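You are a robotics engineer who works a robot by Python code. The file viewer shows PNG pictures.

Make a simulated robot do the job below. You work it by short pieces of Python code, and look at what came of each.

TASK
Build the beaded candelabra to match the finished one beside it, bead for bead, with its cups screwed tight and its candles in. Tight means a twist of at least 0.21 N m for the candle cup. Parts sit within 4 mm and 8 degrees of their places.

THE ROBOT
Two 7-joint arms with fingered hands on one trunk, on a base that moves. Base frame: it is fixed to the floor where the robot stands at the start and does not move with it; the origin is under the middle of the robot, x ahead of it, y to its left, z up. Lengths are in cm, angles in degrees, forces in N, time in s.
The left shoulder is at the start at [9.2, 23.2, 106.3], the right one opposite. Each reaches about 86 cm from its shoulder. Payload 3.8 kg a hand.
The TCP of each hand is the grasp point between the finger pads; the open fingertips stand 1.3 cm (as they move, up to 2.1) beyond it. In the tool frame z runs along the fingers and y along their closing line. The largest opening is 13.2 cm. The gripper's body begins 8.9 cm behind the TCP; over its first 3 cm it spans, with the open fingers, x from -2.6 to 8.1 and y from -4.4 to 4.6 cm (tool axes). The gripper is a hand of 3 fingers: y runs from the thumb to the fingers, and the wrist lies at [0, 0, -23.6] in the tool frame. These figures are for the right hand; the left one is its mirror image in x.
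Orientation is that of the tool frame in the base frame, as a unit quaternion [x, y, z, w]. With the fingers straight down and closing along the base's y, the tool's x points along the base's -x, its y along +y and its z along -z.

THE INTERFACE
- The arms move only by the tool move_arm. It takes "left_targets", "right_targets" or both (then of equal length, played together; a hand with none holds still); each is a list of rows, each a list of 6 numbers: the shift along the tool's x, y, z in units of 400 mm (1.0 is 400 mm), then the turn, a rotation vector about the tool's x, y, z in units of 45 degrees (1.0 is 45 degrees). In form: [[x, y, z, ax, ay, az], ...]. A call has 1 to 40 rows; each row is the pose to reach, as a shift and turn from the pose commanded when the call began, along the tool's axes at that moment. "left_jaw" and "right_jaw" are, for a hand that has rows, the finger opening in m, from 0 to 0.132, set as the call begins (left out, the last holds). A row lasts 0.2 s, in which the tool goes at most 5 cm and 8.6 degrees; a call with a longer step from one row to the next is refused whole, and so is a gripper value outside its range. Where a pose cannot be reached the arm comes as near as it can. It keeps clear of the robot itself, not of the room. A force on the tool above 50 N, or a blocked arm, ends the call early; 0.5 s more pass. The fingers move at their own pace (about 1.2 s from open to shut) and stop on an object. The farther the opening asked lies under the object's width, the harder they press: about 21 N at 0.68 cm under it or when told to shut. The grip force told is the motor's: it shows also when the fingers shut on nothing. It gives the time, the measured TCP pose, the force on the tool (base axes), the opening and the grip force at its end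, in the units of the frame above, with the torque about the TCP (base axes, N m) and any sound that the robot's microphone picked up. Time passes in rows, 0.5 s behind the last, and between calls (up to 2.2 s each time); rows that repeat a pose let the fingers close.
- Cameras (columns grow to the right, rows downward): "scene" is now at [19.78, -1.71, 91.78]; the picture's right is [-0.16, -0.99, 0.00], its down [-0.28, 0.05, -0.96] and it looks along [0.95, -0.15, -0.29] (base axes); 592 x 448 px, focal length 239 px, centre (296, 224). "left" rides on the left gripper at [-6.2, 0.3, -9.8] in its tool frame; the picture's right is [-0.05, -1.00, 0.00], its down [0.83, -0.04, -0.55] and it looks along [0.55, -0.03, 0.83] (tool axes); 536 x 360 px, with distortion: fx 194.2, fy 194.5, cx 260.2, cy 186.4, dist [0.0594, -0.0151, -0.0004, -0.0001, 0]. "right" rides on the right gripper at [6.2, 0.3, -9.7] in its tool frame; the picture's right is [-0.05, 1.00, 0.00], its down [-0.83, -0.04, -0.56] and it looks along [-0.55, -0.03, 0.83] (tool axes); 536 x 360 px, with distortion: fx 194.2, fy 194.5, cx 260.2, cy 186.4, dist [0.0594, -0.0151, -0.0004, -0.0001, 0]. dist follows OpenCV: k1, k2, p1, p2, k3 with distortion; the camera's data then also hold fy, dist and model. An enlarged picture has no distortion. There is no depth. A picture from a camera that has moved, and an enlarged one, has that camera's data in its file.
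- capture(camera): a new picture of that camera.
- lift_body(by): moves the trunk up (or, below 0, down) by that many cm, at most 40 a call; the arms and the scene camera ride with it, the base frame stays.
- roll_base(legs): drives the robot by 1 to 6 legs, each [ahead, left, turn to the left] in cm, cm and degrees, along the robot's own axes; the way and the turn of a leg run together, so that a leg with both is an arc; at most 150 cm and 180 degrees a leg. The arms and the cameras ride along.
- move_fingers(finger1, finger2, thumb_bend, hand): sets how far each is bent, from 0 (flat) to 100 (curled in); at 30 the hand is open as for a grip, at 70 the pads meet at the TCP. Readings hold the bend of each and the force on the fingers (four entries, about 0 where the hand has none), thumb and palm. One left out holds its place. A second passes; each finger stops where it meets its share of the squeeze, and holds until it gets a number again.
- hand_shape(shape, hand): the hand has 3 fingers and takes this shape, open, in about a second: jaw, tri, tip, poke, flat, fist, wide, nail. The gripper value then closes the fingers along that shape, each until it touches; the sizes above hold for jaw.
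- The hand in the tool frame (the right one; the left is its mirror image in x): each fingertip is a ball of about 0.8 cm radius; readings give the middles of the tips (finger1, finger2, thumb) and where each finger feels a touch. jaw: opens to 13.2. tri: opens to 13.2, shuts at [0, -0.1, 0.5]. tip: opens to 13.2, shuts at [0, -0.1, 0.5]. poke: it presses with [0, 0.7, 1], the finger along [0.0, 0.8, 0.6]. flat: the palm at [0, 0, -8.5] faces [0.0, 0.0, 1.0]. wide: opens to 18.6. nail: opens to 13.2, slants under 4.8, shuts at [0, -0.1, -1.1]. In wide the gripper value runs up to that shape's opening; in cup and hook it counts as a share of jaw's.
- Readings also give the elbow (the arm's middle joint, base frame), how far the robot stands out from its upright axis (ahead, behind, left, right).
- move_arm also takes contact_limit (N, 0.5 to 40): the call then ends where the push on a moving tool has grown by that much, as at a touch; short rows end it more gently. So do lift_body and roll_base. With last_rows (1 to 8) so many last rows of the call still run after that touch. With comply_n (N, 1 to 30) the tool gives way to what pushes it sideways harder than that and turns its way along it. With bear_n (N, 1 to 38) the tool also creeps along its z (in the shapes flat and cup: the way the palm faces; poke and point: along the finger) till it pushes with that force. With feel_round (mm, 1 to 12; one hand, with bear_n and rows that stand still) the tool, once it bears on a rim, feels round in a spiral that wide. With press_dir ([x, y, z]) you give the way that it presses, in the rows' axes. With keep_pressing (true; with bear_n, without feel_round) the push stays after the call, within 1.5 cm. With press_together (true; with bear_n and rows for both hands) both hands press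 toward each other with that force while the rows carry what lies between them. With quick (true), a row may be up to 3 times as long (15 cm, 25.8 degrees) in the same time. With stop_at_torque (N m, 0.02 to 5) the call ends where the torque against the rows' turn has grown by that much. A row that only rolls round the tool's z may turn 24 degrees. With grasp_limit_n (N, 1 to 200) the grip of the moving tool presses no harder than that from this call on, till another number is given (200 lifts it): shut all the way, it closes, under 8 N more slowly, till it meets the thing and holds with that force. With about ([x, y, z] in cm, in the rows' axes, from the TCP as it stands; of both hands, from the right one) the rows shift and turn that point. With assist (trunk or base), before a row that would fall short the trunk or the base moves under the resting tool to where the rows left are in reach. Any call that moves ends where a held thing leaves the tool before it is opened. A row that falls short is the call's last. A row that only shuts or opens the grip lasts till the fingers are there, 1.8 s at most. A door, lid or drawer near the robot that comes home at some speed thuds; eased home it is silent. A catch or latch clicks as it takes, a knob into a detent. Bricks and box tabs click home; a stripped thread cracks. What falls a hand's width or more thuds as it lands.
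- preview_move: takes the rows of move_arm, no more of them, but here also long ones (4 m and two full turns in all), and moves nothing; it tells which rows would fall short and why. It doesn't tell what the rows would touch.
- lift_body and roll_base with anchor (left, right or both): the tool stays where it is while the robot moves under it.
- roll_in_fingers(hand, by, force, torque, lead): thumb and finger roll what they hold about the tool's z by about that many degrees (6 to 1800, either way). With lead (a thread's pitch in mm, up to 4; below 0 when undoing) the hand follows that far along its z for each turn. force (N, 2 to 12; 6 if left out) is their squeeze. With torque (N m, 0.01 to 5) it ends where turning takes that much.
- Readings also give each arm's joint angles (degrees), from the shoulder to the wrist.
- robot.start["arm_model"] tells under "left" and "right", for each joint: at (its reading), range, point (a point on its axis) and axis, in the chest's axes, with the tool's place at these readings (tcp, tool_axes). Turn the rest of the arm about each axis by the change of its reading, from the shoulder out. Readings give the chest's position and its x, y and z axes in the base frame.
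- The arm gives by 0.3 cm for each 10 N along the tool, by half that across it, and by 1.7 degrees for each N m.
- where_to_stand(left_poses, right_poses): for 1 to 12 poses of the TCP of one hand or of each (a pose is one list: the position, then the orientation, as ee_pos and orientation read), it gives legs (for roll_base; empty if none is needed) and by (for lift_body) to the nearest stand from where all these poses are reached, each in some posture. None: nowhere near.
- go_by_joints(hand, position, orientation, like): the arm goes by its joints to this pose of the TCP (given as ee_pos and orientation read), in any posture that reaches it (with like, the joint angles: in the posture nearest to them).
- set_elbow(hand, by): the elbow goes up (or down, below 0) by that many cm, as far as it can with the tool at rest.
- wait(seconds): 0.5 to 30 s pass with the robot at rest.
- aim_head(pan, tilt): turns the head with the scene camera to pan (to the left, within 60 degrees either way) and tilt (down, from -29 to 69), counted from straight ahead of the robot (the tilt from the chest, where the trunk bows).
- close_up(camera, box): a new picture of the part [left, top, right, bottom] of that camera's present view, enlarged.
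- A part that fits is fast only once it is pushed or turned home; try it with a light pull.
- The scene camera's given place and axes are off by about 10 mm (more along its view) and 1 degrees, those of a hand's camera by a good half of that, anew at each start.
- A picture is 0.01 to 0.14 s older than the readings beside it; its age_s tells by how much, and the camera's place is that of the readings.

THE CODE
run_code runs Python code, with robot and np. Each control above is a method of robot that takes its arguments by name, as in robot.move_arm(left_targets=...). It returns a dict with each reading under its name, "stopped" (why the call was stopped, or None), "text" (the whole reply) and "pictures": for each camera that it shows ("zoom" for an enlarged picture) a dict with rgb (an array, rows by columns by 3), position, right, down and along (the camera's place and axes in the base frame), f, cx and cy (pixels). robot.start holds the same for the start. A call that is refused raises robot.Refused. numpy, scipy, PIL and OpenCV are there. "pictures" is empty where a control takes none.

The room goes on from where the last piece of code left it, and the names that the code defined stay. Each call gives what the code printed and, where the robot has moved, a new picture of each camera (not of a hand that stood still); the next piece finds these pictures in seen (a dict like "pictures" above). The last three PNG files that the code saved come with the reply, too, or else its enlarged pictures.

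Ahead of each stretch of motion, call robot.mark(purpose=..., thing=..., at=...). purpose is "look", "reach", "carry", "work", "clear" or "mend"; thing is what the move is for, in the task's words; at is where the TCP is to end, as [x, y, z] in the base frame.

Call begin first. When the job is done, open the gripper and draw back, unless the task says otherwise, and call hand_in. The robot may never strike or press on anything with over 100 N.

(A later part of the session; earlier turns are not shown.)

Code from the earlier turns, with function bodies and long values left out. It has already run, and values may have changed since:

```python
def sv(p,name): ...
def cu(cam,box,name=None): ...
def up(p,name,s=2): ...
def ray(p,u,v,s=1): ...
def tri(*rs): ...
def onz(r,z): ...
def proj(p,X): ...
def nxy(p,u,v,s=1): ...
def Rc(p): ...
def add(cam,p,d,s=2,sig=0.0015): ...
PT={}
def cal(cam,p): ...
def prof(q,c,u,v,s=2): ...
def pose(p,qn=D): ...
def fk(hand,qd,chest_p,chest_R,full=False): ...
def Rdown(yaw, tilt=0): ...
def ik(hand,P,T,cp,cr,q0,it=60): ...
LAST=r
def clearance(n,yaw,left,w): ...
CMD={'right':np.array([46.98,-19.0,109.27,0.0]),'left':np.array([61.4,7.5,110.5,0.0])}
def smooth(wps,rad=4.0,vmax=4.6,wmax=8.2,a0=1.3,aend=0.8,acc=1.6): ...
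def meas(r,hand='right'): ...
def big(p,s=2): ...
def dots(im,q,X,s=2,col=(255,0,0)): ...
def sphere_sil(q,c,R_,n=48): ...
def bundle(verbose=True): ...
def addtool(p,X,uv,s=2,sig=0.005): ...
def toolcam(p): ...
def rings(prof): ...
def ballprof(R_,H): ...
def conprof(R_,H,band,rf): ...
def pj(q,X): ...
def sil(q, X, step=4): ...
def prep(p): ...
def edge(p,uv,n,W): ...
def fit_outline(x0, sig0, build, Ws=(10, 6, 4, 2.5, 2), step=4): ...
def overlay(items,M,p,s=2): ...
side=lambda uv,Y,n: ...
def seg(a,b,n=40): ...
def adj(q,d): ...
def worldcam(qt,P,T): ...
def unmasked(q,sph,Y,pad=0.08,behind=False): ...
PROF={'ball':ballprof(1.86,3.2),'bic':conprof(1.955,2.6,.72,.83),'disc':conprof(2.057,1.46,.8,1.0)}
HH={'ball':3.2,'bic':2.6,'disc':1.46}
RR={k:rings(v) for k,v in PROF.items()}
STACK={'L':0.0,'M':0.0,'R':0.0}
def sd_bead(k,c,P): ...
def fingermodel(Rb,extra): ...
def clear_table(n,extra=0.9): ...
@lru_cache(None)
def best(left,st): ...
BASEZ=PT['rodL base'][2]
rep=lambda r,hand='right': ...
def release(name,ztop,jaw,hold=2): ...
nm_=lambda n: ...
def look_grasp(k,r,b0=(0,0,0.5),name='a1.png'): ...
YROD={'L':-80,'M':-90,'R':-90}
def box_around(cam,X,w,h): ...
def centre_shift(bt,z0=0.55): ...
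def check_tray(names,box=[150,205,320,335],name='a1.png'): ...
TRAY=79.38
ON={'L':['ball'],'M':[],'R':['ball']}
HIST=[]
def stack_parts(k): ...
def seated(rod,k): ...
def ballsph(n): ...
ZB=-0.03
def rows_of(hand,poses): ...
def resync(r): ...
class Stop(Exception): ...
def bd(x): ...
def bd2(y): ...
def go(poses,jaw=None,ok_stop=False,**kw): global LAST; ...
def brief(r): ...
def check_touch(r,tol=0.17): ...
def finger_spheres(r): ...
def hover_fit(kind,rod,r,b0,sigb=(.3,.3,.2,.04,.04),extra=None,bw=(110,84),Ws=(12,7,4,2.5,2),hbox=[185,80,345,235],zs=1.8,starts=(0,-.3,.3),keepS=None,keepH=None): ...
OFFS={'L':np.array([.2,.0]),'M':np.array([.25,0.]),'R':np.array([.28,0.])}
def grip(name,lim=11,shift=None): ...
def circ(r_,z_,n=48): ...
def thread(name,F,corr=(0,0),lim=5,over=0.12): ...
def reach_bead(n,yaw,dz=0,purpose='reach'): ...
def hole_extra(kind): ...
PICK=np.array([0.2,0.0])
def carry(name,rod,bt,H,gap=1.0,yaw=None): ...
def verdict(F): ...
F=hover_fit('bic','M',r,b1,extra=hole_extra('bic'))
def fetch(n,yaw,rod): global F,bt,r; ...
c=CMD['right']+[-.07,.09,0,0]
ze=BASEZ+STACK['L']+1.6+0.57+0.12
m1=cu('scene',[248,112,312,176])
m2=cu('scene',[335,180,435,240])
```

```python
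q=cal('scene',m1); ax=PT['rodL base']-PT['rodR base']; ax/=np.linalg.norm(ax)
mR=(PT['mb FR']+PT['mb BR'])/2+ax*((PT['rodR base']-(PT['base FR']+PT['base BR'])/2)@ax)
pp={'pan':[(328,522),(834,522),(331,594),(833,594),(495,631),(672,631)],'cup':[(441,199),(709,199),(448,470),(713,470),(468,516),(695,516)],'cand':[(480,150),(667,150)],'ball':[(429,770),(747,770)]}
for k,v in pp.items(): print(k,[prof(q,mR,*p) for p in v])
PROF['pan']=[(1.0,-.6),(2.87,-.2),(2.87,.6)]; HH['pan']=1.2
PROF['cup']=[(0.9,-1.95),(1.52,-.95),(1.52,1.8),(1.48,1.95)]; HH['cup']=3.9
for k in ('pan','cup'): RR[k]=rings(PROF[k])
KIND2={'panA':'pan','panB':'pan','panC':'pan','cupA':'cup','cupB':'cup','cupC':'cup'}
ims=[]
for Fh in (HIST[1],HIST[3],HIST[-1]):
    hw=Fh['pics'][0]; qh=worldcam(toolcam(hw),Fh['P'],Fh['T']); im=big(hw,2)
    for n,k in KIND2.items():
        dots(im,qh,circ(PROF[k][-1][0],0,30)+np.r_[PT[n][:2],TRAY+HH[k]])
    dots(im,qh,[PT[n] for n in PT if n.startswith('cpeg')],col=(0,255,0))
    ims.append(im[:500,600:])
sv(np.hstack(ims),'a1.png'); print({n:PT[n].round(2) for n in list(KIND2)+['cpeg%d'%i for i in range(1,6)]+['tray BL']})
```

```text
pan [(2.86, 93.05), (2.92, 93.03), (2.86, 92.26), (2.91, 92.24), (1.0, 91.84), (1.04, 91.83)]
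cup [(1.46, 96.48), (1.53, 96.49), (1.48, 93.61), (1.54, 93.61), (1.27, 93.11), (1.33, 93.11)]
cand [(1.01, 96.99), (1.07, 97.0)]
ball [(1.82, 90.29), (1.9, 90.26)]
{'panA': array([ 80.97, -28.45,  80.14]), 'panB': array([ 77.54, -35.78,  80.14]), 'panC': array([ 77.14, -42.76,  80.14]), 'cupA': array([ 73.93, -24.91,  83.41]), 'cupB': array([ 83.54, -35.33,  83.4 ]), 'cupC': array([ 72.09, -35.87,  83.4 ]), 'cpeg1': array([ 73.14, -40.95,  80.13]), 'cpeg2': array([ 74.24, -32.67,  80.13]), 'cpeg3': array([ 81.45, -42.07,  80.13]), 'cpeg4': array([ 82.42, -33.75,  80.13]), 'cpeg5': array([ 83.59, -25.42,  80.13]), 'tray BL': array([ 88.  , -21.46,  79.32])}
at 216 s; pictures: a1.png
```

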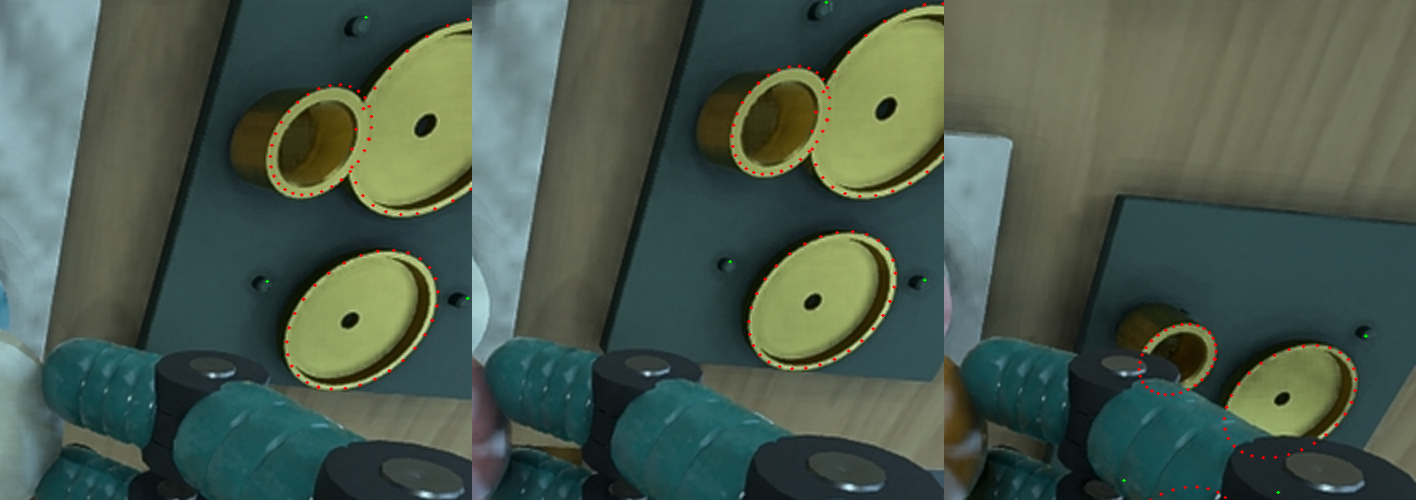

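```python
PROF['pan']=[(1.0,-.6),(2.89,-.19),(2.89,.6)]
PROF['cup']=[(0.92,-2.02),(1.51,-.85),(1.51,1.8),(1.48,2.02)]; HH['cup']=4.04
for k in ('pan','cup'): RR[k]=rings(PROF[k])
PT['cpeg6']=np.array([75.41,-24.34,80.13])
def sd_cyl(c,R_,H,P): return np.hypot(np.maximum(np.linalg.norm(P[:,:2]-c[:2],axis=1)-R_,0),np.maximum(P[:,2]-TRAY-H,0))
def clr2(n,yaw,left,extra=1.1):
    k=KIND2[n]; FM=fingermodel(2.89 if k=='pan' else 1.51,extra); P=np.r_[PT[n][:2],TRAY+(1.0 if k=='pan' else 3.0)]+FM[:,:3]@Rdown(yaw).T
    d=[(sd_cyl(PT[m],2.89 if KIND2[m]=='pan' else 1.51,HH[KIND2[m]],P)-FM[:,3]).min() for m in left if m!=n]
    d+=[(sd_cyl(PT[m],.25,.83,P)-FM[:,3]).min() for m in PT if m.startswith('cpeg')]
    return round(float(min(d)),1)
ys=list(range(-200,21,10)); print(' '*16,ys)
al=list(KIND2)
for n,left in (('panA',al),('panC',al),('panB',['cupA','cupB','cupC']),('panB',['cupA','cupB']),('panB',['cupA']),('panB',['cupC']),('cupB',al),('cupC',al)):
    print(n,left if left!=al else 'all',[clr2(n,y,left) for y in ys])
CP=np.array(LAST['chest position']);CR=np.array(LAST['chest axes']).T
for n in al: print(n,[ik('right',np.r_[PT[n][:2],z],Rdown(-90),CP,CR,LAST['right_joint angles'])[0].round(0) for z in (81,92)])
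```

```text
[-200, -190, -180, -170, -160, -150, -140, -130, -120, -110, -100, -90, -80, -70, -60, -50, -40, -30, -20, -10, 0, 10, 20]
panA all [-0.3, -0.3, -1.0, -1.0, -1.0, -1.0, -1.0, -0.3, -0.9, -0.7, 0.0, 1.0, 0.3, -0.3, -0.6, -0.5, 0.1, -0.6, -0.6, -0.2, 0.1, -0.9, -1.1]
panC all [-0.6, -0.8, -0.8, -0.7, -0.2, -0.1, -0.2, 0.1, -0.6, -0.6, -0.6, -0.5, 0.1, -0.6, -0.6, -0.0, -0.4, -0.8, -0.8, -0.8, -0.8, -0.8, -0.8]
panB ['cupA', 'cupB', 'cupC'] [0.9, 1.4, 2.0, 1.3, 0.9, 0.2, -0.5, -0.6, -0.3, -1.0, -1.1, -1.1, -1.1, -1.0, -1.0, -0.2, 0.2, 0.9, 1.6, 1.7, 1.1, 0.5, -0.2]
panB ['cupA', 'cupB'] [0.9, 1.4, 2.0, 1.3, 0.9, 0.2, -0.5, -0.6, -0.3, -1.0, -1.0, -1.0, -1.0, -1.0, -1.0, -0.2, 0.2, 0.9, 1.6, 1.7, 1.1, 0.5, -0.2]
panB ['cupA'] [0.9, 1.4, 2.0, 1.3, 0.9, 0.2, -0.5, -0.6, -0.0, 0.7, 0.6, -0.0, -0.3, 0.3, 0.1, -0.2, 0.2, 0.9, 1.6, 1.7, 1.1, 0.5, -0.2]
panB ['cupC'] [0.9, 1.4, 2.0, 1.3, 0.9, 0.2, -0.5, -0.6, -0.0, -0.7, -1.1, -1.1, -1.1, -0.8, 0.0, -0.2, 0.2, 0.9, 1.6, 1.7, 1.1, 0.5, -0.2]
cupB all [1.5, 1.7, 1.5, 1.3, 1.2, 1.3, 1.3, 1.4, 1.1, 0.9, 0.9, 0.9, 0.9, 0.9, 0.9, 1.2, 1.6, 1.6, 1.4, 1.2, 1.1, 1.2, 1.3]
cupC all [1.4, 1.7, 1.8, 1.5, 1.3, 1.0, 0.9, 0.9, 0.9, 0.9, 0.9, 0.9, 0.9, 0.9, 0.9, 0.9, 0.9, 1.0, 1.2, 1.2, 1.4, 1.6, 1.9]
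panA [array([109.,  57., -76.,  59.,  94., -86.,  26.]), array([120.,  58., -77.,  55.,  97., -97.,  24.])]
panB [array([105.,  69., -75.,  68.,  95., -85.,  22.]), array([117.,  71., -76.,  65.,  98., -96.,  21.])]
panC [array([103.,  73., -75.,  62.,  96., -85.,  12.]), array([115.,  74., -76.,  58.,  97., -97.,  10.])]
cupA [array([107.,  66., -76.,  85.,  94., -85.,  43.]), array([119.,  68., -76.,  82., 100., -95.,  41.])]
cupB [array([109.,  54., -76.,  39.,  94., -88.,   9.]), array([120.,  53., -77.,  32.,  94., -98.,   6.])]
cupC [array([102.,  79., -75.,  86.,  96., -83.,  30.]), array([114.,  81., -74.,  83., 100., -95.,  29.])]
at 216 s; pictures: none, as the robot has not moved
```

```python
def clr3(n,yaw,left,extra=0.9,h=1.05):
    FM=fingermodel(2.89,extra); P=np.r_[PT[n][:2],TRAY+h]+FM[:,:3]@Rdown(yaw).T
    d=[((sd_cyl(PT[m],2.89 if KIND2[m]=='pan' else 1.51,HH[KIND2[m]],P)-FM[:,3]).min(),m) for m in left if m!=n]
    d+=[((sd_cyl(PT[m],.25,.83,P)-FM[:,3]).min(),m) for m in PT if m.startswith('cpeg')]
    return min(d)
for n,left in (('panC',['panB','cupA','cupB','cupC']),('panC',['cupA','cupB','cupC']),('panB',['panC','cupA','cupB','cupC']),('panB',['panC','cupA','cupB']),('panB',['panC','cupA','cupC']),('panA',al)):
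    v=[(round(float(clr3(n,y,left)[0]),2),y,clr3(n,y,left)[1]) for y in range(-220,120,2)]
    pk=[v[i] for i in range(1,len(v)-1) if v[i][0]>=v[i-1][0] and v[i][0]>v[i+1][0]]
    print(n,left,sorted(pk,reverse=True)[:5])
```

```text
panC ['panB', 'cupA', 'cupB', 'cupC'] [(0.25, -132, 'cupC'), (0.16, -154, 'cupC'), (0.15, 66, 'cpeg1'), (0.11, -80, 'cpeg3'), (0.1, -48, 'panB')]
panC ['cupA', 'cupB', 'cupC'] [(3.19, -186, 'cupC'), (2.04, -6, 'cupC'), (0.87, -34, 'cupB'), (0.25, -132, 'cupC'), (0.15, 66, 'cpeg1')]
panB ['panC', 'cupA', 'cupB', 'cupC'] [(0.41, -38, 'cpeg4'), (0.16, 46, 'cpeg2'), (-0.13, -122, 'cpeg2'), (-0.18, 20, 'cpeg2'), (-0.25, -144, 'panC')]
panB ['panC', 'cupA', 'cupB'] [(0.41, -38, 'cpeg4'), (0.16, 46, 'cpeg2'), (-0.13, -122, 'cpeg2'), (-0.18, 20, 'cpeg2'), (-0.25, -144, 'panC')]
panB ['panC', 'cupA', 'cupC'] [(0.41, -38, 'cpeg4'), (0.16, 46, 'cpeg2'), (0.04, -60, 'cupC'), (0.03, -118, 'cupC'), (-0.18, 20, 'cpeg2')]
panA ['panA', 'panB', 'panC', 'cupA', 'cupB', 'cupC'] [(1.25, 104, 'cpeg5'), (0.97, -90, 'cpeg5'), (0.31, -2, 'cpeg5'), (0.11, -40, 'cpeg5'), (-0.17, -206, 'panB')]
at 216 s; pictures: none, as the robot has not moved
```

```python
r=release('orange ball bead',96.5,5.0)
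def reach_far(n,yaw,z,jaw,name,zc=None):
    c=CMD['right'].copy(); g=np.r_[PT[n][:2]+PICK+[.1,0],z,yaw]; a=g.copy(); a[2]=89.5
    mid=c+[5,0,0.3,0]; mid[1]=c[1]+(g[1]-c[1])*0.2
    if zc: mid[2]=zc
    a2=a.copy(); a2[2]=93
    robot.mark(purpose='reach',thing=name,at=list(g[:3]))
    return go(smooth([c,mid,a2,g],rad=[3,5],aend=0.4,acc=1.2),jaw=jaw)
def look_pan(r,z0,name='a1.png'):
    hp=cu('right',[165,80,365,250]); qt=toolcam(hp); fs=finger_spheres(r); Fm=np.diag([-1,1,-1])
    bd=lambda x:[(hp,qt,RR['pan']@Fm+x,lambda uv,Y,n:unmasked(qt,fs,Y),'hull'),(hp,qt,circ(.36,.03)@Fm+x,None,'line')]
    best_=None
    for x0 in ([0,0,z0],[.3,0,z0],[-.3,0,z0]):
        x,M,rs=fit_outline(np.array(x0,float),np.array([.5,.5,.3]),bd,Ws=(16,10,6,3,2)); sco=sum((np.abs(a)<.7).sum() for a in rs)
        if best_ is None or sco>best_[0]: best_=(sco,x,M,rs)
    _,x,M,rs=best_
    print('in tool',x.round(2),[len(a) for a in rs],[np.median(np.abs(a)).round(2) for a in rs]); sv(overlay(bd(x),M,hp,2),name); return x
r=reach_far('panA',-90,82.6,6.8,'drip pan')
bt=look_pan(r,2.6)
```

```text
t 218.0 pos [ 62.46 -21.32  96.61 -90.16] err [-0.16 -0.22  0.11 -0.16] F [-0.4, -1.0, -0.7] Tq [-0.02, 0.02, -0.02] w 4.96 gf 0.1 ff [0.0, 0.0, 0.1, 0.0, 0.0, 0.0] 
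t 220.5 pos [ 81.08 -28.68  82.72 -90.32] err [-0.19 -0.23  0.12 -0.32] F [0.6, 0.9, 0.0] Tq [0.01, 0.0, -0.01] w 6.69 gf 0.0 ff [0.1, 0.0, 0.0, 0.0, 0.0, 0.0] 
in tool [-0.11  0.06  2.76] [144, 48] [np.float64(0.14), np.float64(0.32)]
at 220 s; pictures: scene, right, a1.png
```

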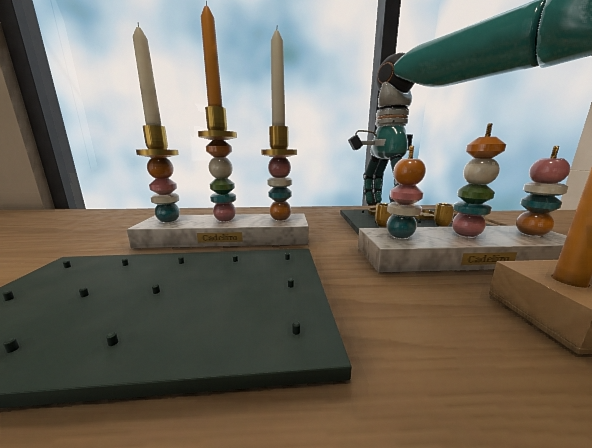

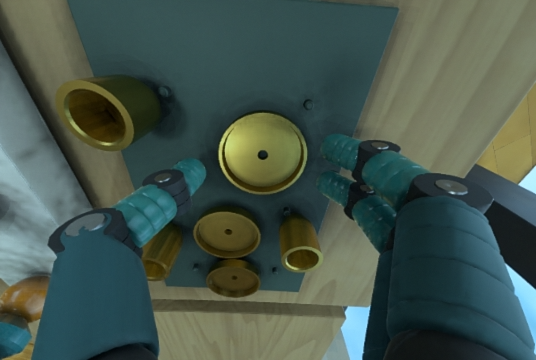

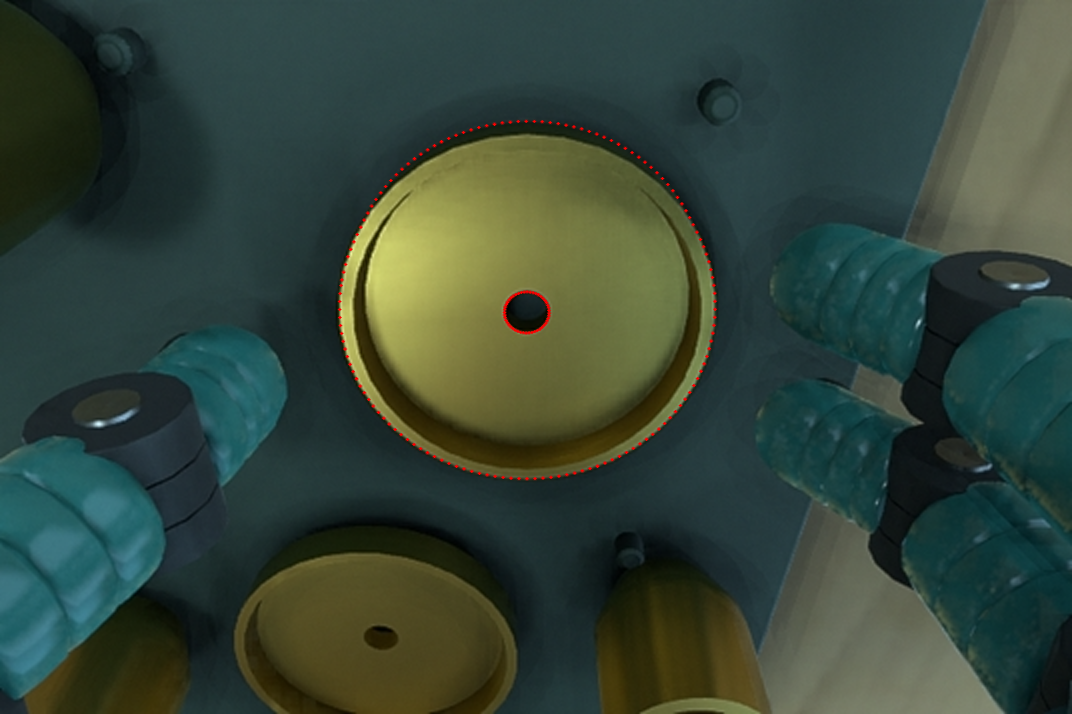

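```python
def down_to(name,bt,zt,lim=3):
    c=CMD['right'].copy(); g=c+np.r_[Rdown(c[3])@(bt-[0,0,zt]),0]
    P=np.array([np.r_[g[:2],c[2]+(g[2]-c[2])*f,c[3]] for f in (.15,.45,.75,.92,1)])
    robot.mark(purpose='reach',thing=name,at=list(g[:3]))
    return go(P,contact_limit=lim,ok_stop=True)
def carry_far(name,rod,bt,H,gap=1.0,yaw=None,zmin=0):
    c=CMD['right'].copy(); yaw=YROD[rod] if yaw is None else yaw; tip=PT['rod%s top'%rod]
    off=Rdown(yaw)@np.array(bt); hv=np.r_[tip[:2]-off[:2]+OFFS[rod],tip[2]+gap+H/2+bt[2]+ZB,yaw]
    zc=max(hv[2]+2.5,zmin)
    a=c+[0,0,8,0]; mid=np.r_[min(c[0],hv[0]+9.5),hv[1]+(c[1]-hv[1])*0.3,zc,yaw-(yaw-c[3])*0.2]; e=np.r_[hv[:2],zc,yaw]
    robot.mark(purpose='carry',thing=name,at=list(hv[:3]))
    return go(smooth([c,a,mid,e,hv],rad=[3,4,2],a0=0.8,aend=0.35,acc=1.1))
def pan_extra(B,Rb,hc,qc,sc,qz,sph,hw,qh,sw,qs,own):
    near=lambda uv,Y,n:(np.linalg.norm(Y-qz['position'],axis=1)<np.linalg.norm(B-qz['position'])-0.5)&unmasked(qz,sph,Y,.05)
    return [(hc,qc,circ(.36,.03)@Rb.T+B,None,'line'),(sc,qz,circ(2.89,-.19,120)@Rb.T+B,near,'line')]
r=down_to('drip pan',bt,0.92)
r=grip('drip pan')
b1=np.array([0,0.08,0.92])
r=carry_far('drip pan','L',b1,1.2,gap=1.2)
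F=hover_fit('pan','L',r,b1,extra=pan_extra,hbox=[175,80,355,245]); verdict(F)
```

```text
t 221.8 pos [ 81.26 -28.78  80.82 -90.16] err [-0.07 -0.23  0.06 -0.16] F [-0.5, -0.4, 1.8] Tq [0.02, -0.03, 0.03] w 6.68 gf 0.0 ff [1.2, 0.0, 0.0, 0.0, 0.0, 0.0] 
t 223.3 pos [ 81.26 -28.81  80.81 -90.16] err [-0.07 -0.26  0.05 -0.16] F [-0.2, -0.5, 1.2] Tq [0.02, -0.05, 0.02] w 4.98 gf 10.4 ff [6.1, 4.6, 0.1, 0.1, 9.8, 0.0] 
   tips [[1.2, 3.35, 0.46], [-1.18, 3.37, 0.49], [-0.02, -3.28, 0.44]] touch [[1.04, 2.96, 0.69], [-0.76, 2.8, 0.51], [-0.01, -2.61, 0.44]]
t 226.0 pos [ 62.6  -21.5   96.16 -90.32] err [-0.03 -0.39  0.15 -0.32] F [0.4, -0.1, -0.9] Tq [0.02, 0.03, -0.03] w 4.96 gf 11.0 ff [5.0, 4.6, 0.0, 0.0, 10.1, 0.1] 
cmd-true [ 0.24  0.14 -0.15] true-read [-0.21  0.25 -0.01] rot [ 0.07 -0.    0.07] rod [ 0.02 -0.09] | in tool [0.12 0.1  0.97] tilt [ 0.7 -0.2] n [127, 123] med [0.2, 0.2, 0.2, 0.8, 0.6, 0.1, 1.2, 0.9, 0.4, 0.3, 0.5, 0.6, 0.2]
bottom->tip [-0.01 -0.04 -1.26] centre->tip [-0.02 -0.04 -1.86]
fit ok
at 226 s; pictures: scene, right, a2.png
```

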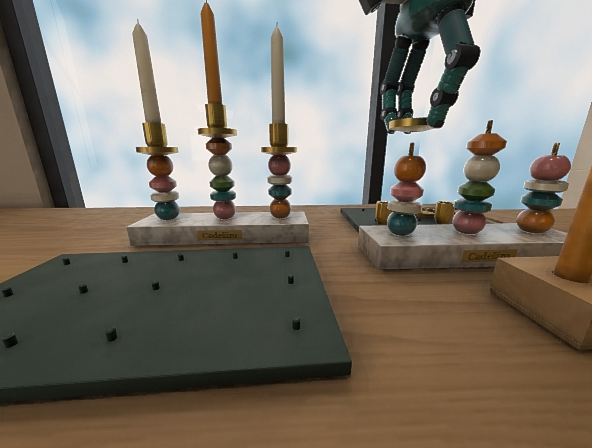

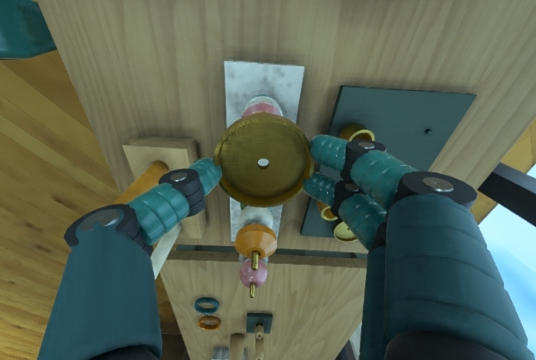

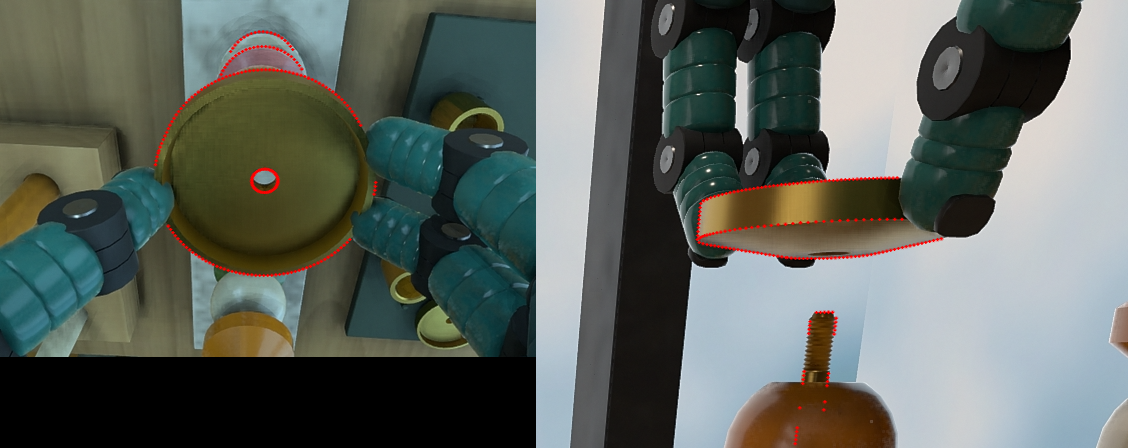

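```python
print(ON,STACK); HIST.pop()
if len(ON['L'])==3: seated('L','ball')
F=hover_fit('pan','L',r,b1,extra=pan_extra,hbox=[175,80,355,245],starts=(0,.15)); ok=verdict(F)
assert ok and np.abs(F['d'][:2]).max()<0.2
r=thread('drip pan',F,over=0.05)
cu('scene',[360,100,470,184],'a1.png');
```

```text
{'L': ['ball', 'disc', 'bic'], 'M': ['ball', 'disc', 'bic', 'ball', 'bic'], 'R': ['ball', 'bic', 'disc', 'ball']} {'L': 7.26, 'M': 13.06, 'R': 10.46}
cmd-true [ 0.23  0.14 -0.2 ] true-read [-0.2   0.25  0.05] rot [0.07 0.   0.07] rod [ 0.01 -0.08] | in tool [0.12 0.1  0.97] tilt [ 0.7 -0.2] n [127, 123] med [0.2, 0.2, 1.5, 0.5, 0.7, 1.4, 0.5, 0.3, 0.3, 0.7, 0.6, 0.2]
bottom->tip [-0.03 -0.03 -1.32] centre->tip [-0.03 -0.03 -1.92]
fit ok
t 227.6 pos [ 62.43 -21.49  93.59 -90.32] err [-0.17 -0.35  0.16 -0.32] F [-0.2, -0.1, -1.0] Tq [-0.03, 0.03, 0.04] w 4.96 gf 10.9 ff [4.9, 4.6, 0.0, 0.0, 10.0, 0.0] 
   left to slide 0.21
at 228 s; pictures: scene, right, a2.png, a1.png
```

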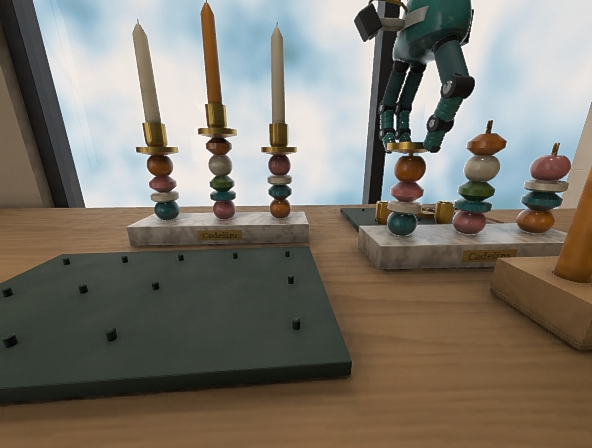

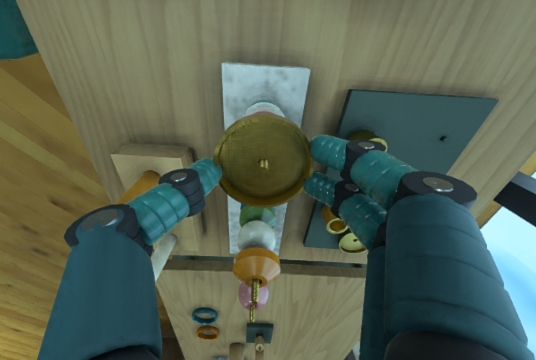

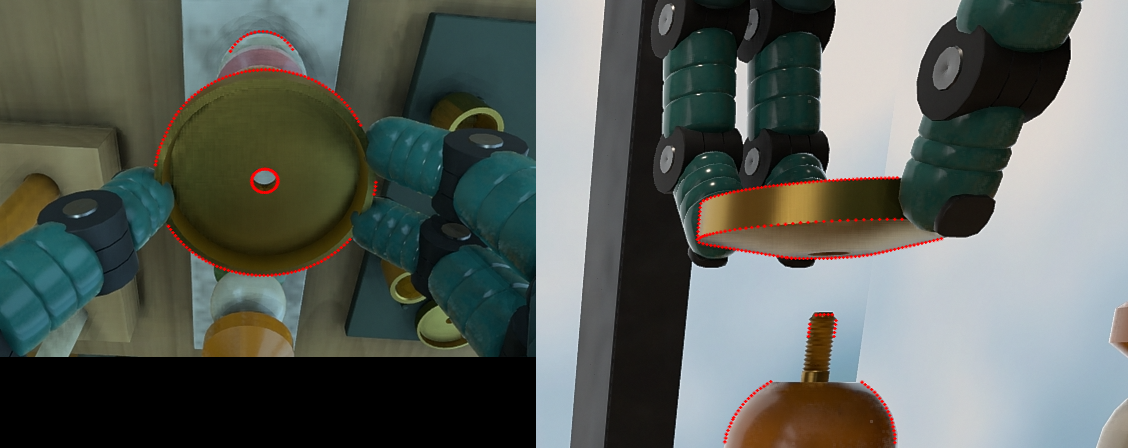

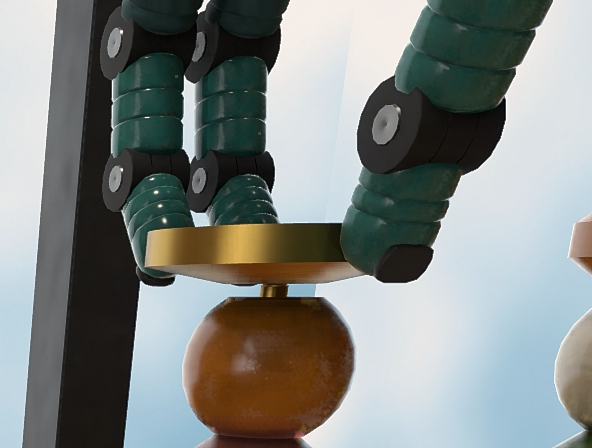

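```python
def release(name,ztop,jaw,hold=2,dz=0):
    c=CMD['right'].copy()+[0,0,dz,0]; e=c.copy(); e[2]=ztop
    robot.mark(purpose='clear',thing=name,at=list(e[:3]))
    return go(np.vstack([[c]*hold,smooth([c,e],a0=1.0,aend=2.0)]),jaw=jaw)
r=release('drip pan',96.8,6.6,dz=-0.15); ON['L'].append('pan'); STACK['L']+=1.2
CMD['right'][2]+=0.1
r=reach_far('panB',-38,82.6,6.6,'drip pan')
bt=look_pan(r,2.6)
hp=cu('right',[140,60,400,270]); qt=toolcam(hp); im=big(hp)
for t_ in r['right_fingertips']: dots(im,qt,circ(.8,0,24)+[t_[0]+bt[0],t_[1]+bt[1],bt[2]-.25])
sv(im,'a1.png')
```

```text
t 229.1 pos [ 62.13 -21.38  97.   -90.16] err [-0.47 -0.24  0.2  -0.16] F [-1.1, 0.5, 0.5] Tq [0.01, 0.01, 0.01] w 6.58 gf 0.0 ff [0.0, 0.0, 0.0, 0.0, 0.1, 0.1] 
t 232.0 pos [ 77.5  -35.98  82.45 -38.07] err [-0.34 -0.2  -0.15 -0.07] F [-0.3, 0.8, -0.9] Tq [-0.02, -0.01, 0.0] w 6.58 gf 0.0 ff [0.1, 0.1, 0.0, 0.0, 0.0, 0.1] 
in tool [-0.71  0.13  3.44] [134, 48] [np.float64(0.22), np.float64(0.53)]
at 232 s; pictures: scene, right, a1.png
```

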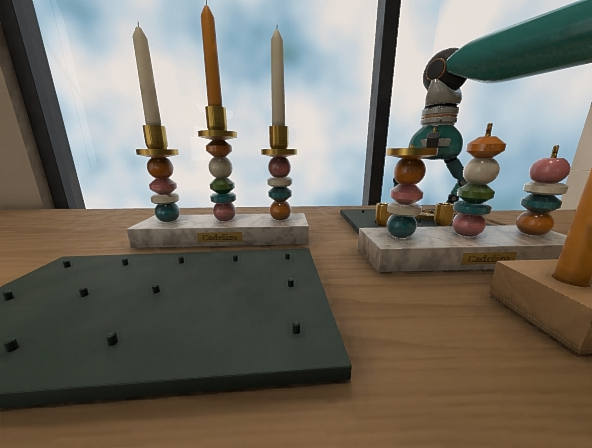

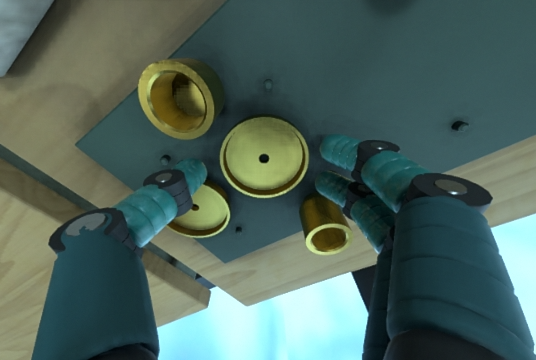

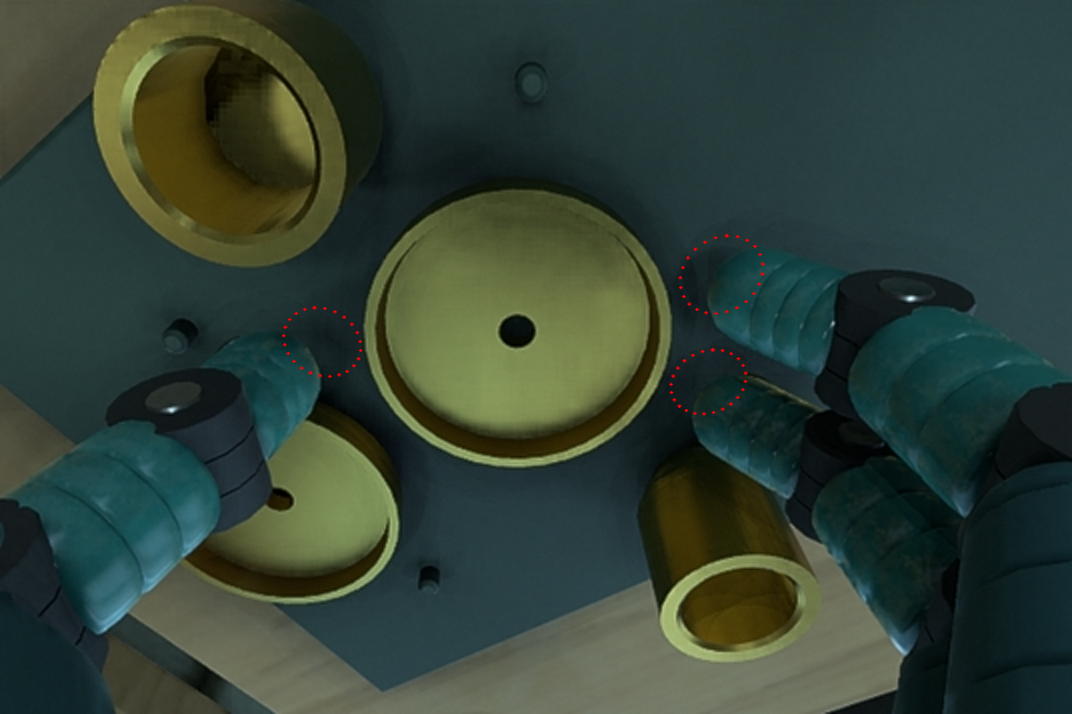

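```python
def look_pan(r,z0,name='a1.png'):
    hp=cu('right',[155,70,375,260]); qt=toolcam(hp); fs=finger_spheres(r); Fm=np.diag([-1,1,-1])
    bd=lambda x:[(hp,qt,circ(2.89,.6,140)@Fm+x,lambda uv,Y,n:unmasked(qt,fs,Y),'line'),(hp,qt,circ(.36,.03)@Fm+x,None,'line')]
    best_=None
    for x0 in ([0,0,z0],[.25,0,z0],[-.25,0,z0],[0,.25,z0],[0,-.25,z0]):
        x,M,rs=fit_outline(np.array(x0,float),np.array([.5,.5,.05]),bd,Ws=(10,6,3,2)); sco=sum((np.abs(a)<.7).sum() for a in rs)-200*abs(x[2]-z0)
        if best_ is None or sco>best_[0]: best_=(sco,x,M,rs)
    _,x,M,rs=best_
    print('in tool',x.round(2),'z0',round(z0,2),[len(a) for a in rs],[float(np.median(np.abs(a)).round(2)) for a in rs]); im=overlay(bd(x),M,hp,2)
    for t_ in r['right_fingertips']: dots(im,qt,circ(.8,0,24)+[t_[0]+x[0],t_[1]+x[1],x[2]-.3],col=(0,255,0))
    sv(im,name); return x
bt=look_pan(r,r['right_ee_pos'][2]-79.98)
```

```text
in tool [-0.28  0.14  2.56] z0 2.47 [140, 48] [0.09, 0.32]
at 232 s; pictures: a1.png
```

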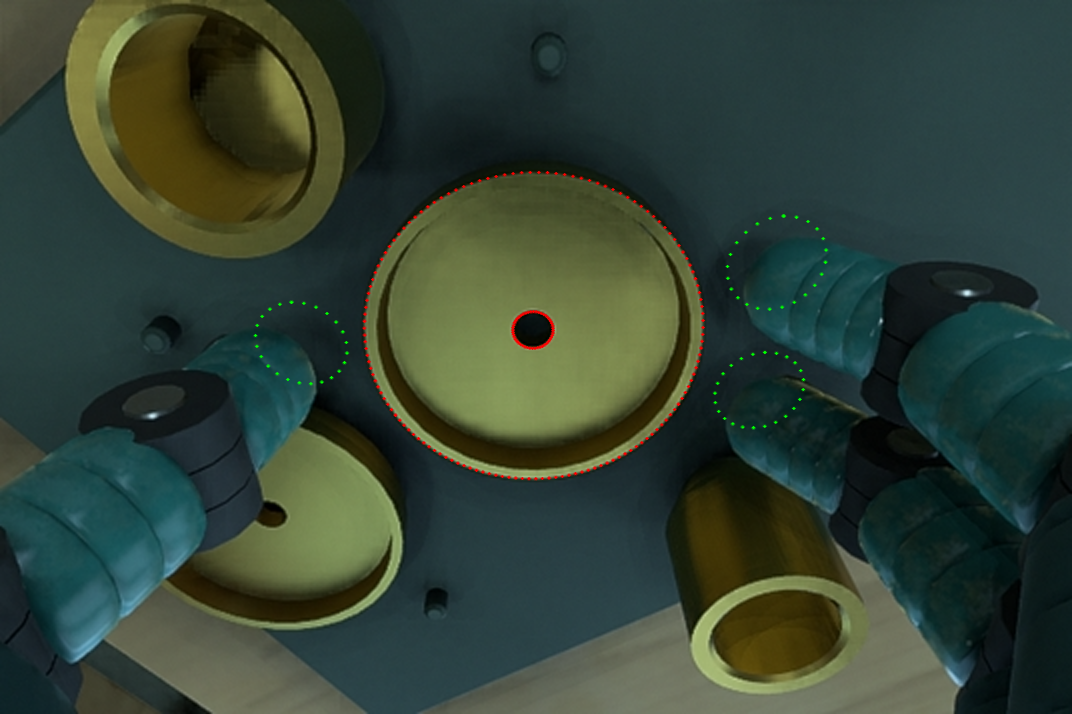

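```python
r=down_to('drip pan',bt+[0.14,0,0],0.98)
assert r['stopped'] is None
r=grip('drip pan')
b1=np.array([-0.1,0.08,0.98])
r=carry_far('drip pan','M',b1,1.2,gap=1.1)
F=hover_fit('pan','M',r,b1,extra=pan_extra,hbox=[175,80,355,245]); verdict(F)
```

```text
t 233.3 pos [ 77.68 -35.86  81.04 -38.07] err [-0.36 -0.1   0.02 -0.07] F [-0.6, 0.5, 0.0] Tq [-0.01, 0.01, -0.01] w 6.58 gf 0.2 ff [0.0, 0.1, 0.0, 0.0, 0.0, 0.0] 
t 234.7 pos [ 77.7  -35.88  81.05 -38.07] err [-0.34 -0.12  0.03 -0.07] F [0.1, 0.1, -0.4] Tq [-0.02, 0.03, -0.04] w 4.91 gf 10.7 ff [4.3, 5.2, 0.0, 0.0, 9.6, 0.0] 
   tips [[1.15, 3.17, 0.53], [-1.11, 3.3, 0.48], [-0.09, -3.37, 0.42]] touch [[0.94, 2.66, 0.43], [-1.07, 2.7, 0.49], [-0.04, -2.61, 0.37]]
t 237.6 pos [ 61.51 -30.67  98.46 -90.  ] err [-0.18 -0.2  -0.11  0.  ] F [0.0, 0.3, -0.9] Tq [-0.02, -0.01, 0.03] w 4.9 gf 11.5 ff [4.5, 5.7, 0.1, 0.1, 10.1, 0.0] 
cmd-true [ 0.25 -0.08 -0.08] true-read [-0.08  0.29  0.19] rot [0.02 0.05 0.03] rod [-0.01 -0.  ] | in tool [-0.2   0.08  1.19] tilt [ 0.  -0.8] n [124, 158] med [0.2, 0.2, 1.7, 1.5, 1.3, 1.2, 0.5, 0.2, 0.6, 0.5, 0.3, 0.1]
bottom->tip [-0.16  0.09 -0.94] centre->tip [-0.16  0.1  -1.54]
fit ok
at 238 s; pictures: scene, right, a2.png
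```

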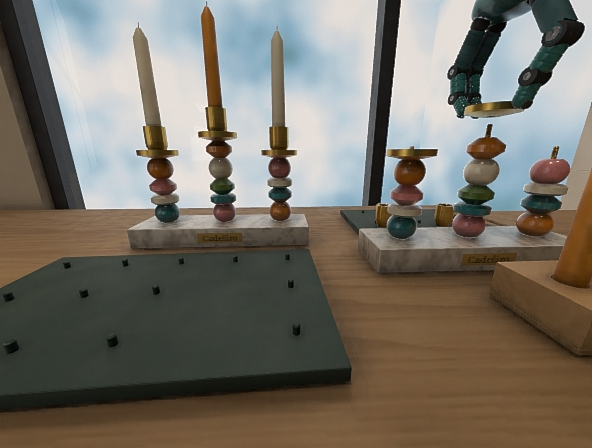

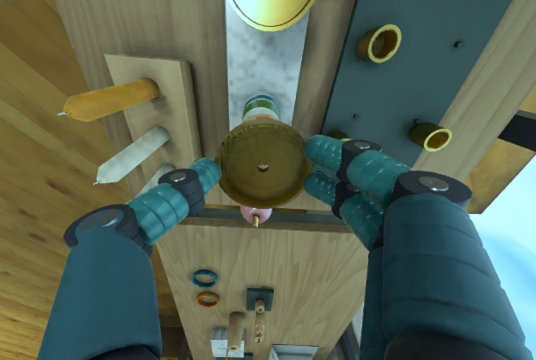

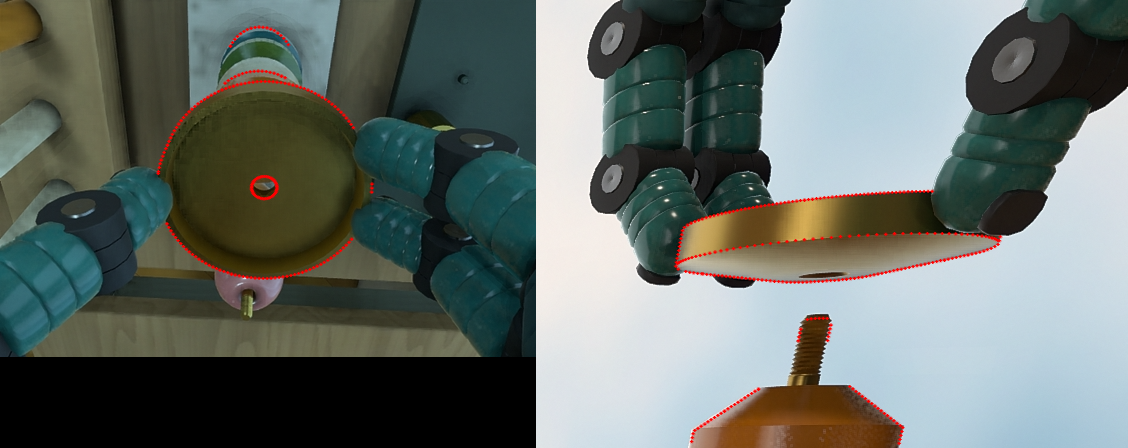

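```python
r=thread('drip pan',F,corr=(0,-0.03),over=0.0)
cu('scene',[430,90,540,174],'a2.png')
r=release('drip pan',98.9,6.8); ON['M'].append('pan'); STACK['M']+=1.2
r=reach_far('panC',-6,82.6,6.8,'drip pan')
bt=look_pan(r,r['right_ee_pos'][2]-79.95)
```

```text
t 239.1 pos [ 61.31 -30.73  96.23 -89.84] err [-0.21 -0.33  0.03  0.16] F [1.2, 2.3, 0.7] Tq [0.01, -0.04, -0.02] w 4.9 gf 10.5 ff [5.5, 6.2, 0.1, 0.1, 10.3, 0.1] 
   left to slide 0.03
t 241.2 pos [ 61.23 -30.83  98.94 -89.92] err [-0.29 -0.43  0.04  0.08] F [-0.3, 0.5, 0.6] Tq [-0.01, 0.0, -0.01] w 6.76 gf 0.1 ff [0.0, 0.0, 0.0, 0.0, 0.0, 0.0] 
t 244.7 pos [ 77.4  -42.95  82.55  -6.31] err [-0.04 -0.19 -0.05 -0.31] F [-0.6, 0.5, 0.6] Tq [0.02, -0.01, 0.06] w 6.76 gf 0.0 ff [0.0, 0.0, 0.1, 0.0, 0.1, 0.0] 
in tool [-0.14 -0.03  2.67] z0 2.6 [140, 48] [0.1, 0.33]
at 245 s; pictures: scene, right, a2.png, a1.png
```

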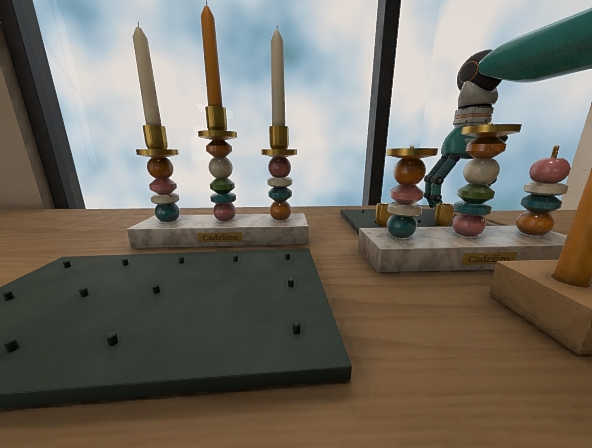

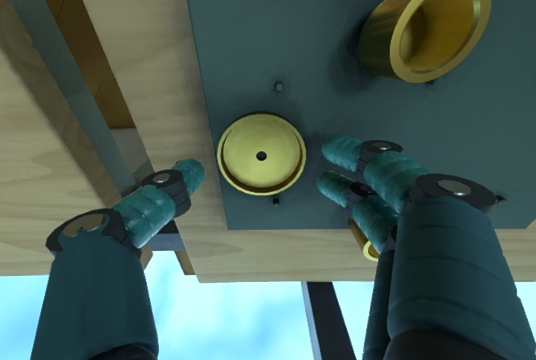

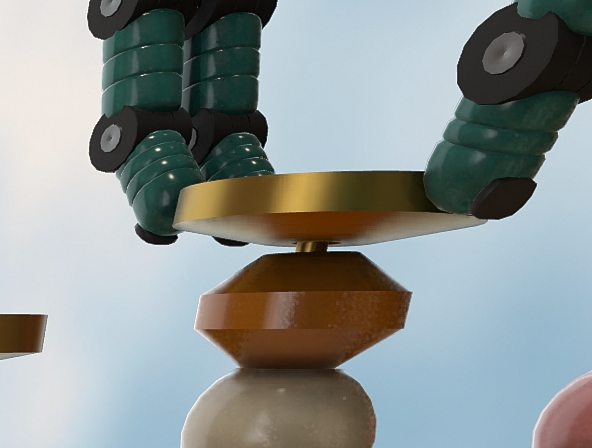

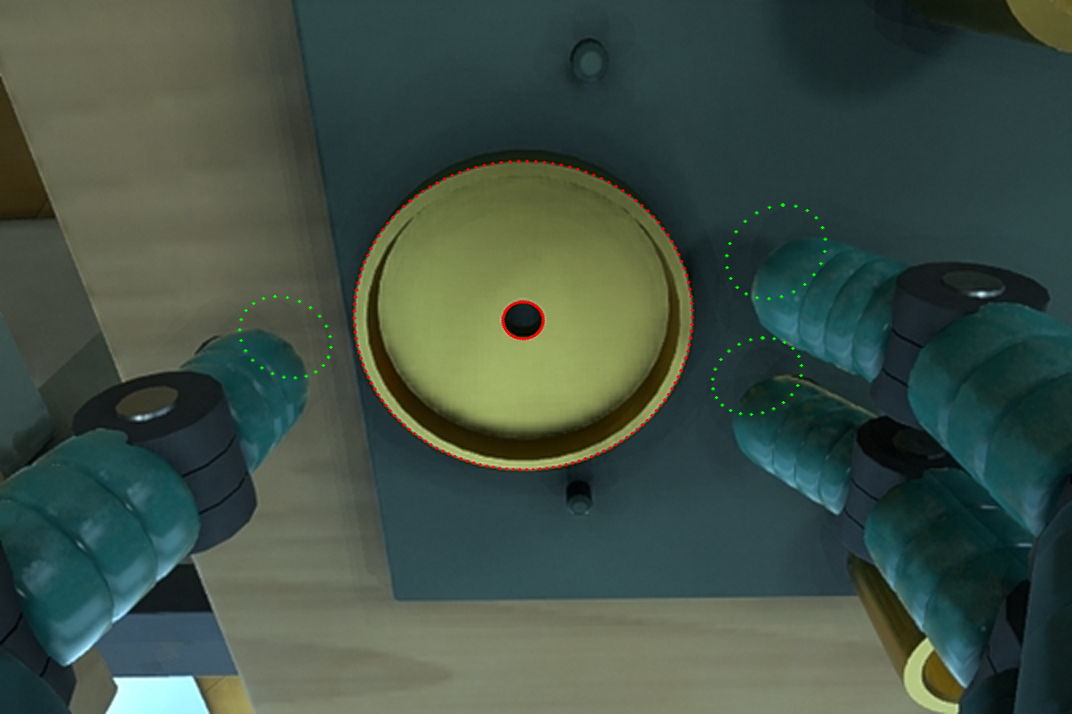

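```python
r=down_to('drip pan',bt,0.95)
assert r['stopped'] is None
r=grip('drip pan')
b1=np.array([0,0.08,0.98])
r=carry_far('drip pan','R',b1,1.2,gap=1.1)
F=hover_fit('pan','R',r,b1,extra=pan_extra,hbox=[175,80,355,245],bw=(130,99)); verdict(F)
```

```text
t 246.1 pos [ 77.22 -42.98  81.    -6.31] err [-0.36 -0.17  0.12 -0.31] F [0.2, 0.2, 1.1] Tq [0.03, -0.01, 0.0] w 6.76 gf 0.0 ff [0.0, 0.5, 0.1, 0.0, 0.0, 0.0] 
t 247.6 pos [ 77.21 -42.97  81.01  -6.31] err [-0.37 -0.16  0.13 -0.31] F [1.0, 0.6, -0.1] Tq [0.04, -0.04, -0.01] w 4.94 gf 11.0 ff [5.1, 6.2, 0.1, 0.1, 9.8, 0.0] 
   tips [[1.26, 3.35, 0.5], [-1.19, 3.5, 0.55], [-0.08, -3.24, 0.44]] touch [[0.81, 2.7, 0.51], [-0.99, 2.91, 0.55], [-0.11, -2.67, 0.38]]
t 251.4 pos [ 60.34 -40.15  95.91 -90.16] err [-0.19 -0.31 -0.03 -0.16] F [0.9, 0.5, -0.8] Tq [0.0, 0.0, -0.03] w 4.93 gf 11.0 ff [5.1, 5.2, 0.0, 0.1, 9.8, 0.0] 
cmd-true [ 0.29 -0.02 -0.12] true-read [-0.1   0.33  0.15] rot [-0.03 -0.04  0.02] rod [ 0.04 -0.03] | in tool [-0.21  0.17  0.98] tilt [ 0.5 -0.7] n [125, 135] med [0.1, 0.2, 1.0, 1.5, 0.6, 0.6, 0.5, 0.3, 0.4, 0.8, 0.4, 0.1]
bottom->tip [-0.1   0.09 -1.18] centre->tip [-0.1   0.1  -1.78]
fit ok
at 251 s; pictures: scene, right, a2.png
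```

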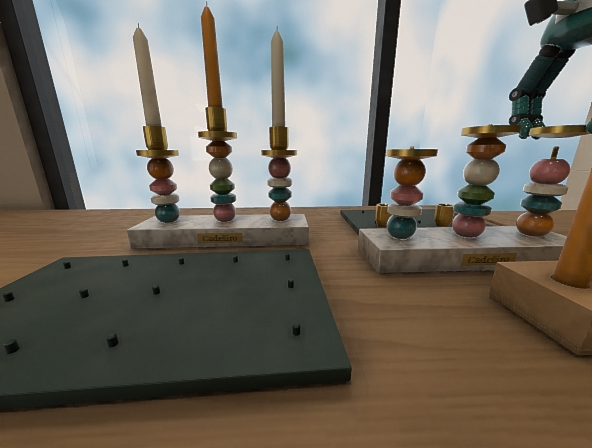

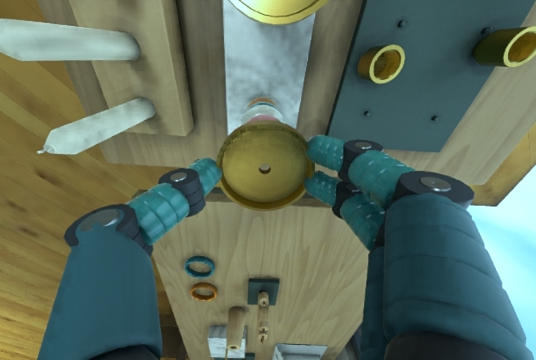

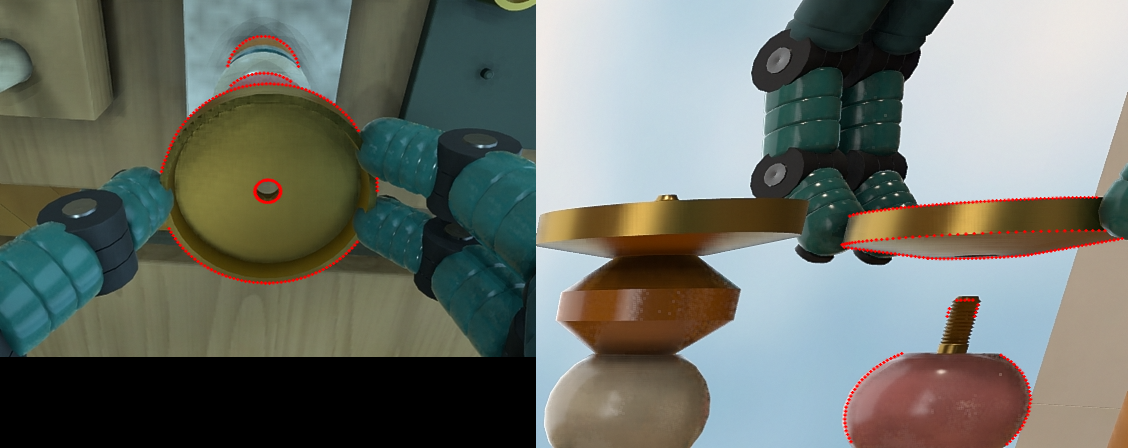

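```python
r=thread('drip pan',F,corr=(0.02,0.0),over=-0.08)
cu('scene',[480,110,590,194],'a2.png')
r=release('drip pan',97.5,6.6); ON['R'].append('pan'); STACK['R']+=1.2
def look_cup(r,z0,name='a1.png'):
    hp=cu('right',[195,115,335,235]); qt=toolcam(hp); fs=finger_spheres(r); Fm=np.diag([-1,1,-1])
    km=lambda uv,Y,n:unmasked(qt,fs,Y)
    bd=lambda x:[(hp,qt,circ(1.48,2.02,120)@Fm+x,km,'line'),(hp,qt,RR['cup']@Fm+x,km,'hull')]
    best_=None
    for x0 in ([0,0,z0],[.25,0,z0],[-.25,0,z0],[0,.25,z0],[0,-.25,z0]):
        x,M,rs=fit_outline(np.array(x0,float),np.array([.5,.5,.05]),bd,Ws=(12,6,3,2)); sco=sum((np.abs(a)<.7).sum() for a in rs)-200*abs(x[2]-z0)
        if best_ is None or sco>best_[0]: best_=(sco,x,M,rs)
    _,x,M,rs=best_
    print('in tool',x.round(2),'z0',round(z0,2),[len(a) for a in rs],[float(np.median(np.abs(a)).round(2)) for a in rs]); sv(overlay(bd(x),M,hp,2),name); return x
r=reach_far('cupB',10,82.4,4.4,'candle cup')
bt=look_cup(r,r['right_ee_pos'][2]-81.38)
```

```text
t 253.0 pos [ 60.3  -39.91  93.28 -90.16] err [-0.15 -0.17 -0.04 -0.16] F [0.8, -0.2, -0.7] Tq [-0.03, 0.04, 0.01] w 4.93 gf 11.5 ff [5.2, 5.3, 0.0, 0.0, 10.0, 0.0] 
   left to slide -0.12
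t 255.3 pos [ 60.   -39.84  97.44 -90.16] err [-0.45 -0.1  -0.06 -0.16] F [0.8, -0.6, 0.5] Tq [0.0, 0.02, -0.02] w 6.56 gf 0.0 ff [0.0, 0.1, 0.0, 0.0, 0.0, 0.0] 
t 259.2 pos [ 83.55 -35.69  82.39   9.76] err [-0.29 -0.36 -0.01 -0.24] F [0.1, -0.3, -0.1] Tq [0.02, -0.02, 0.02] w 4.41 gf 0.1 ff [0.1, 0.0, 0.0, 0.1, 0.0, 0.0] 
in tool [-0.1  -0.04  1.09] z0 1.01 [120, 148] [0.1, 0.38]
at 259 s; pictures: scene, right, a2.png, a1.png
```

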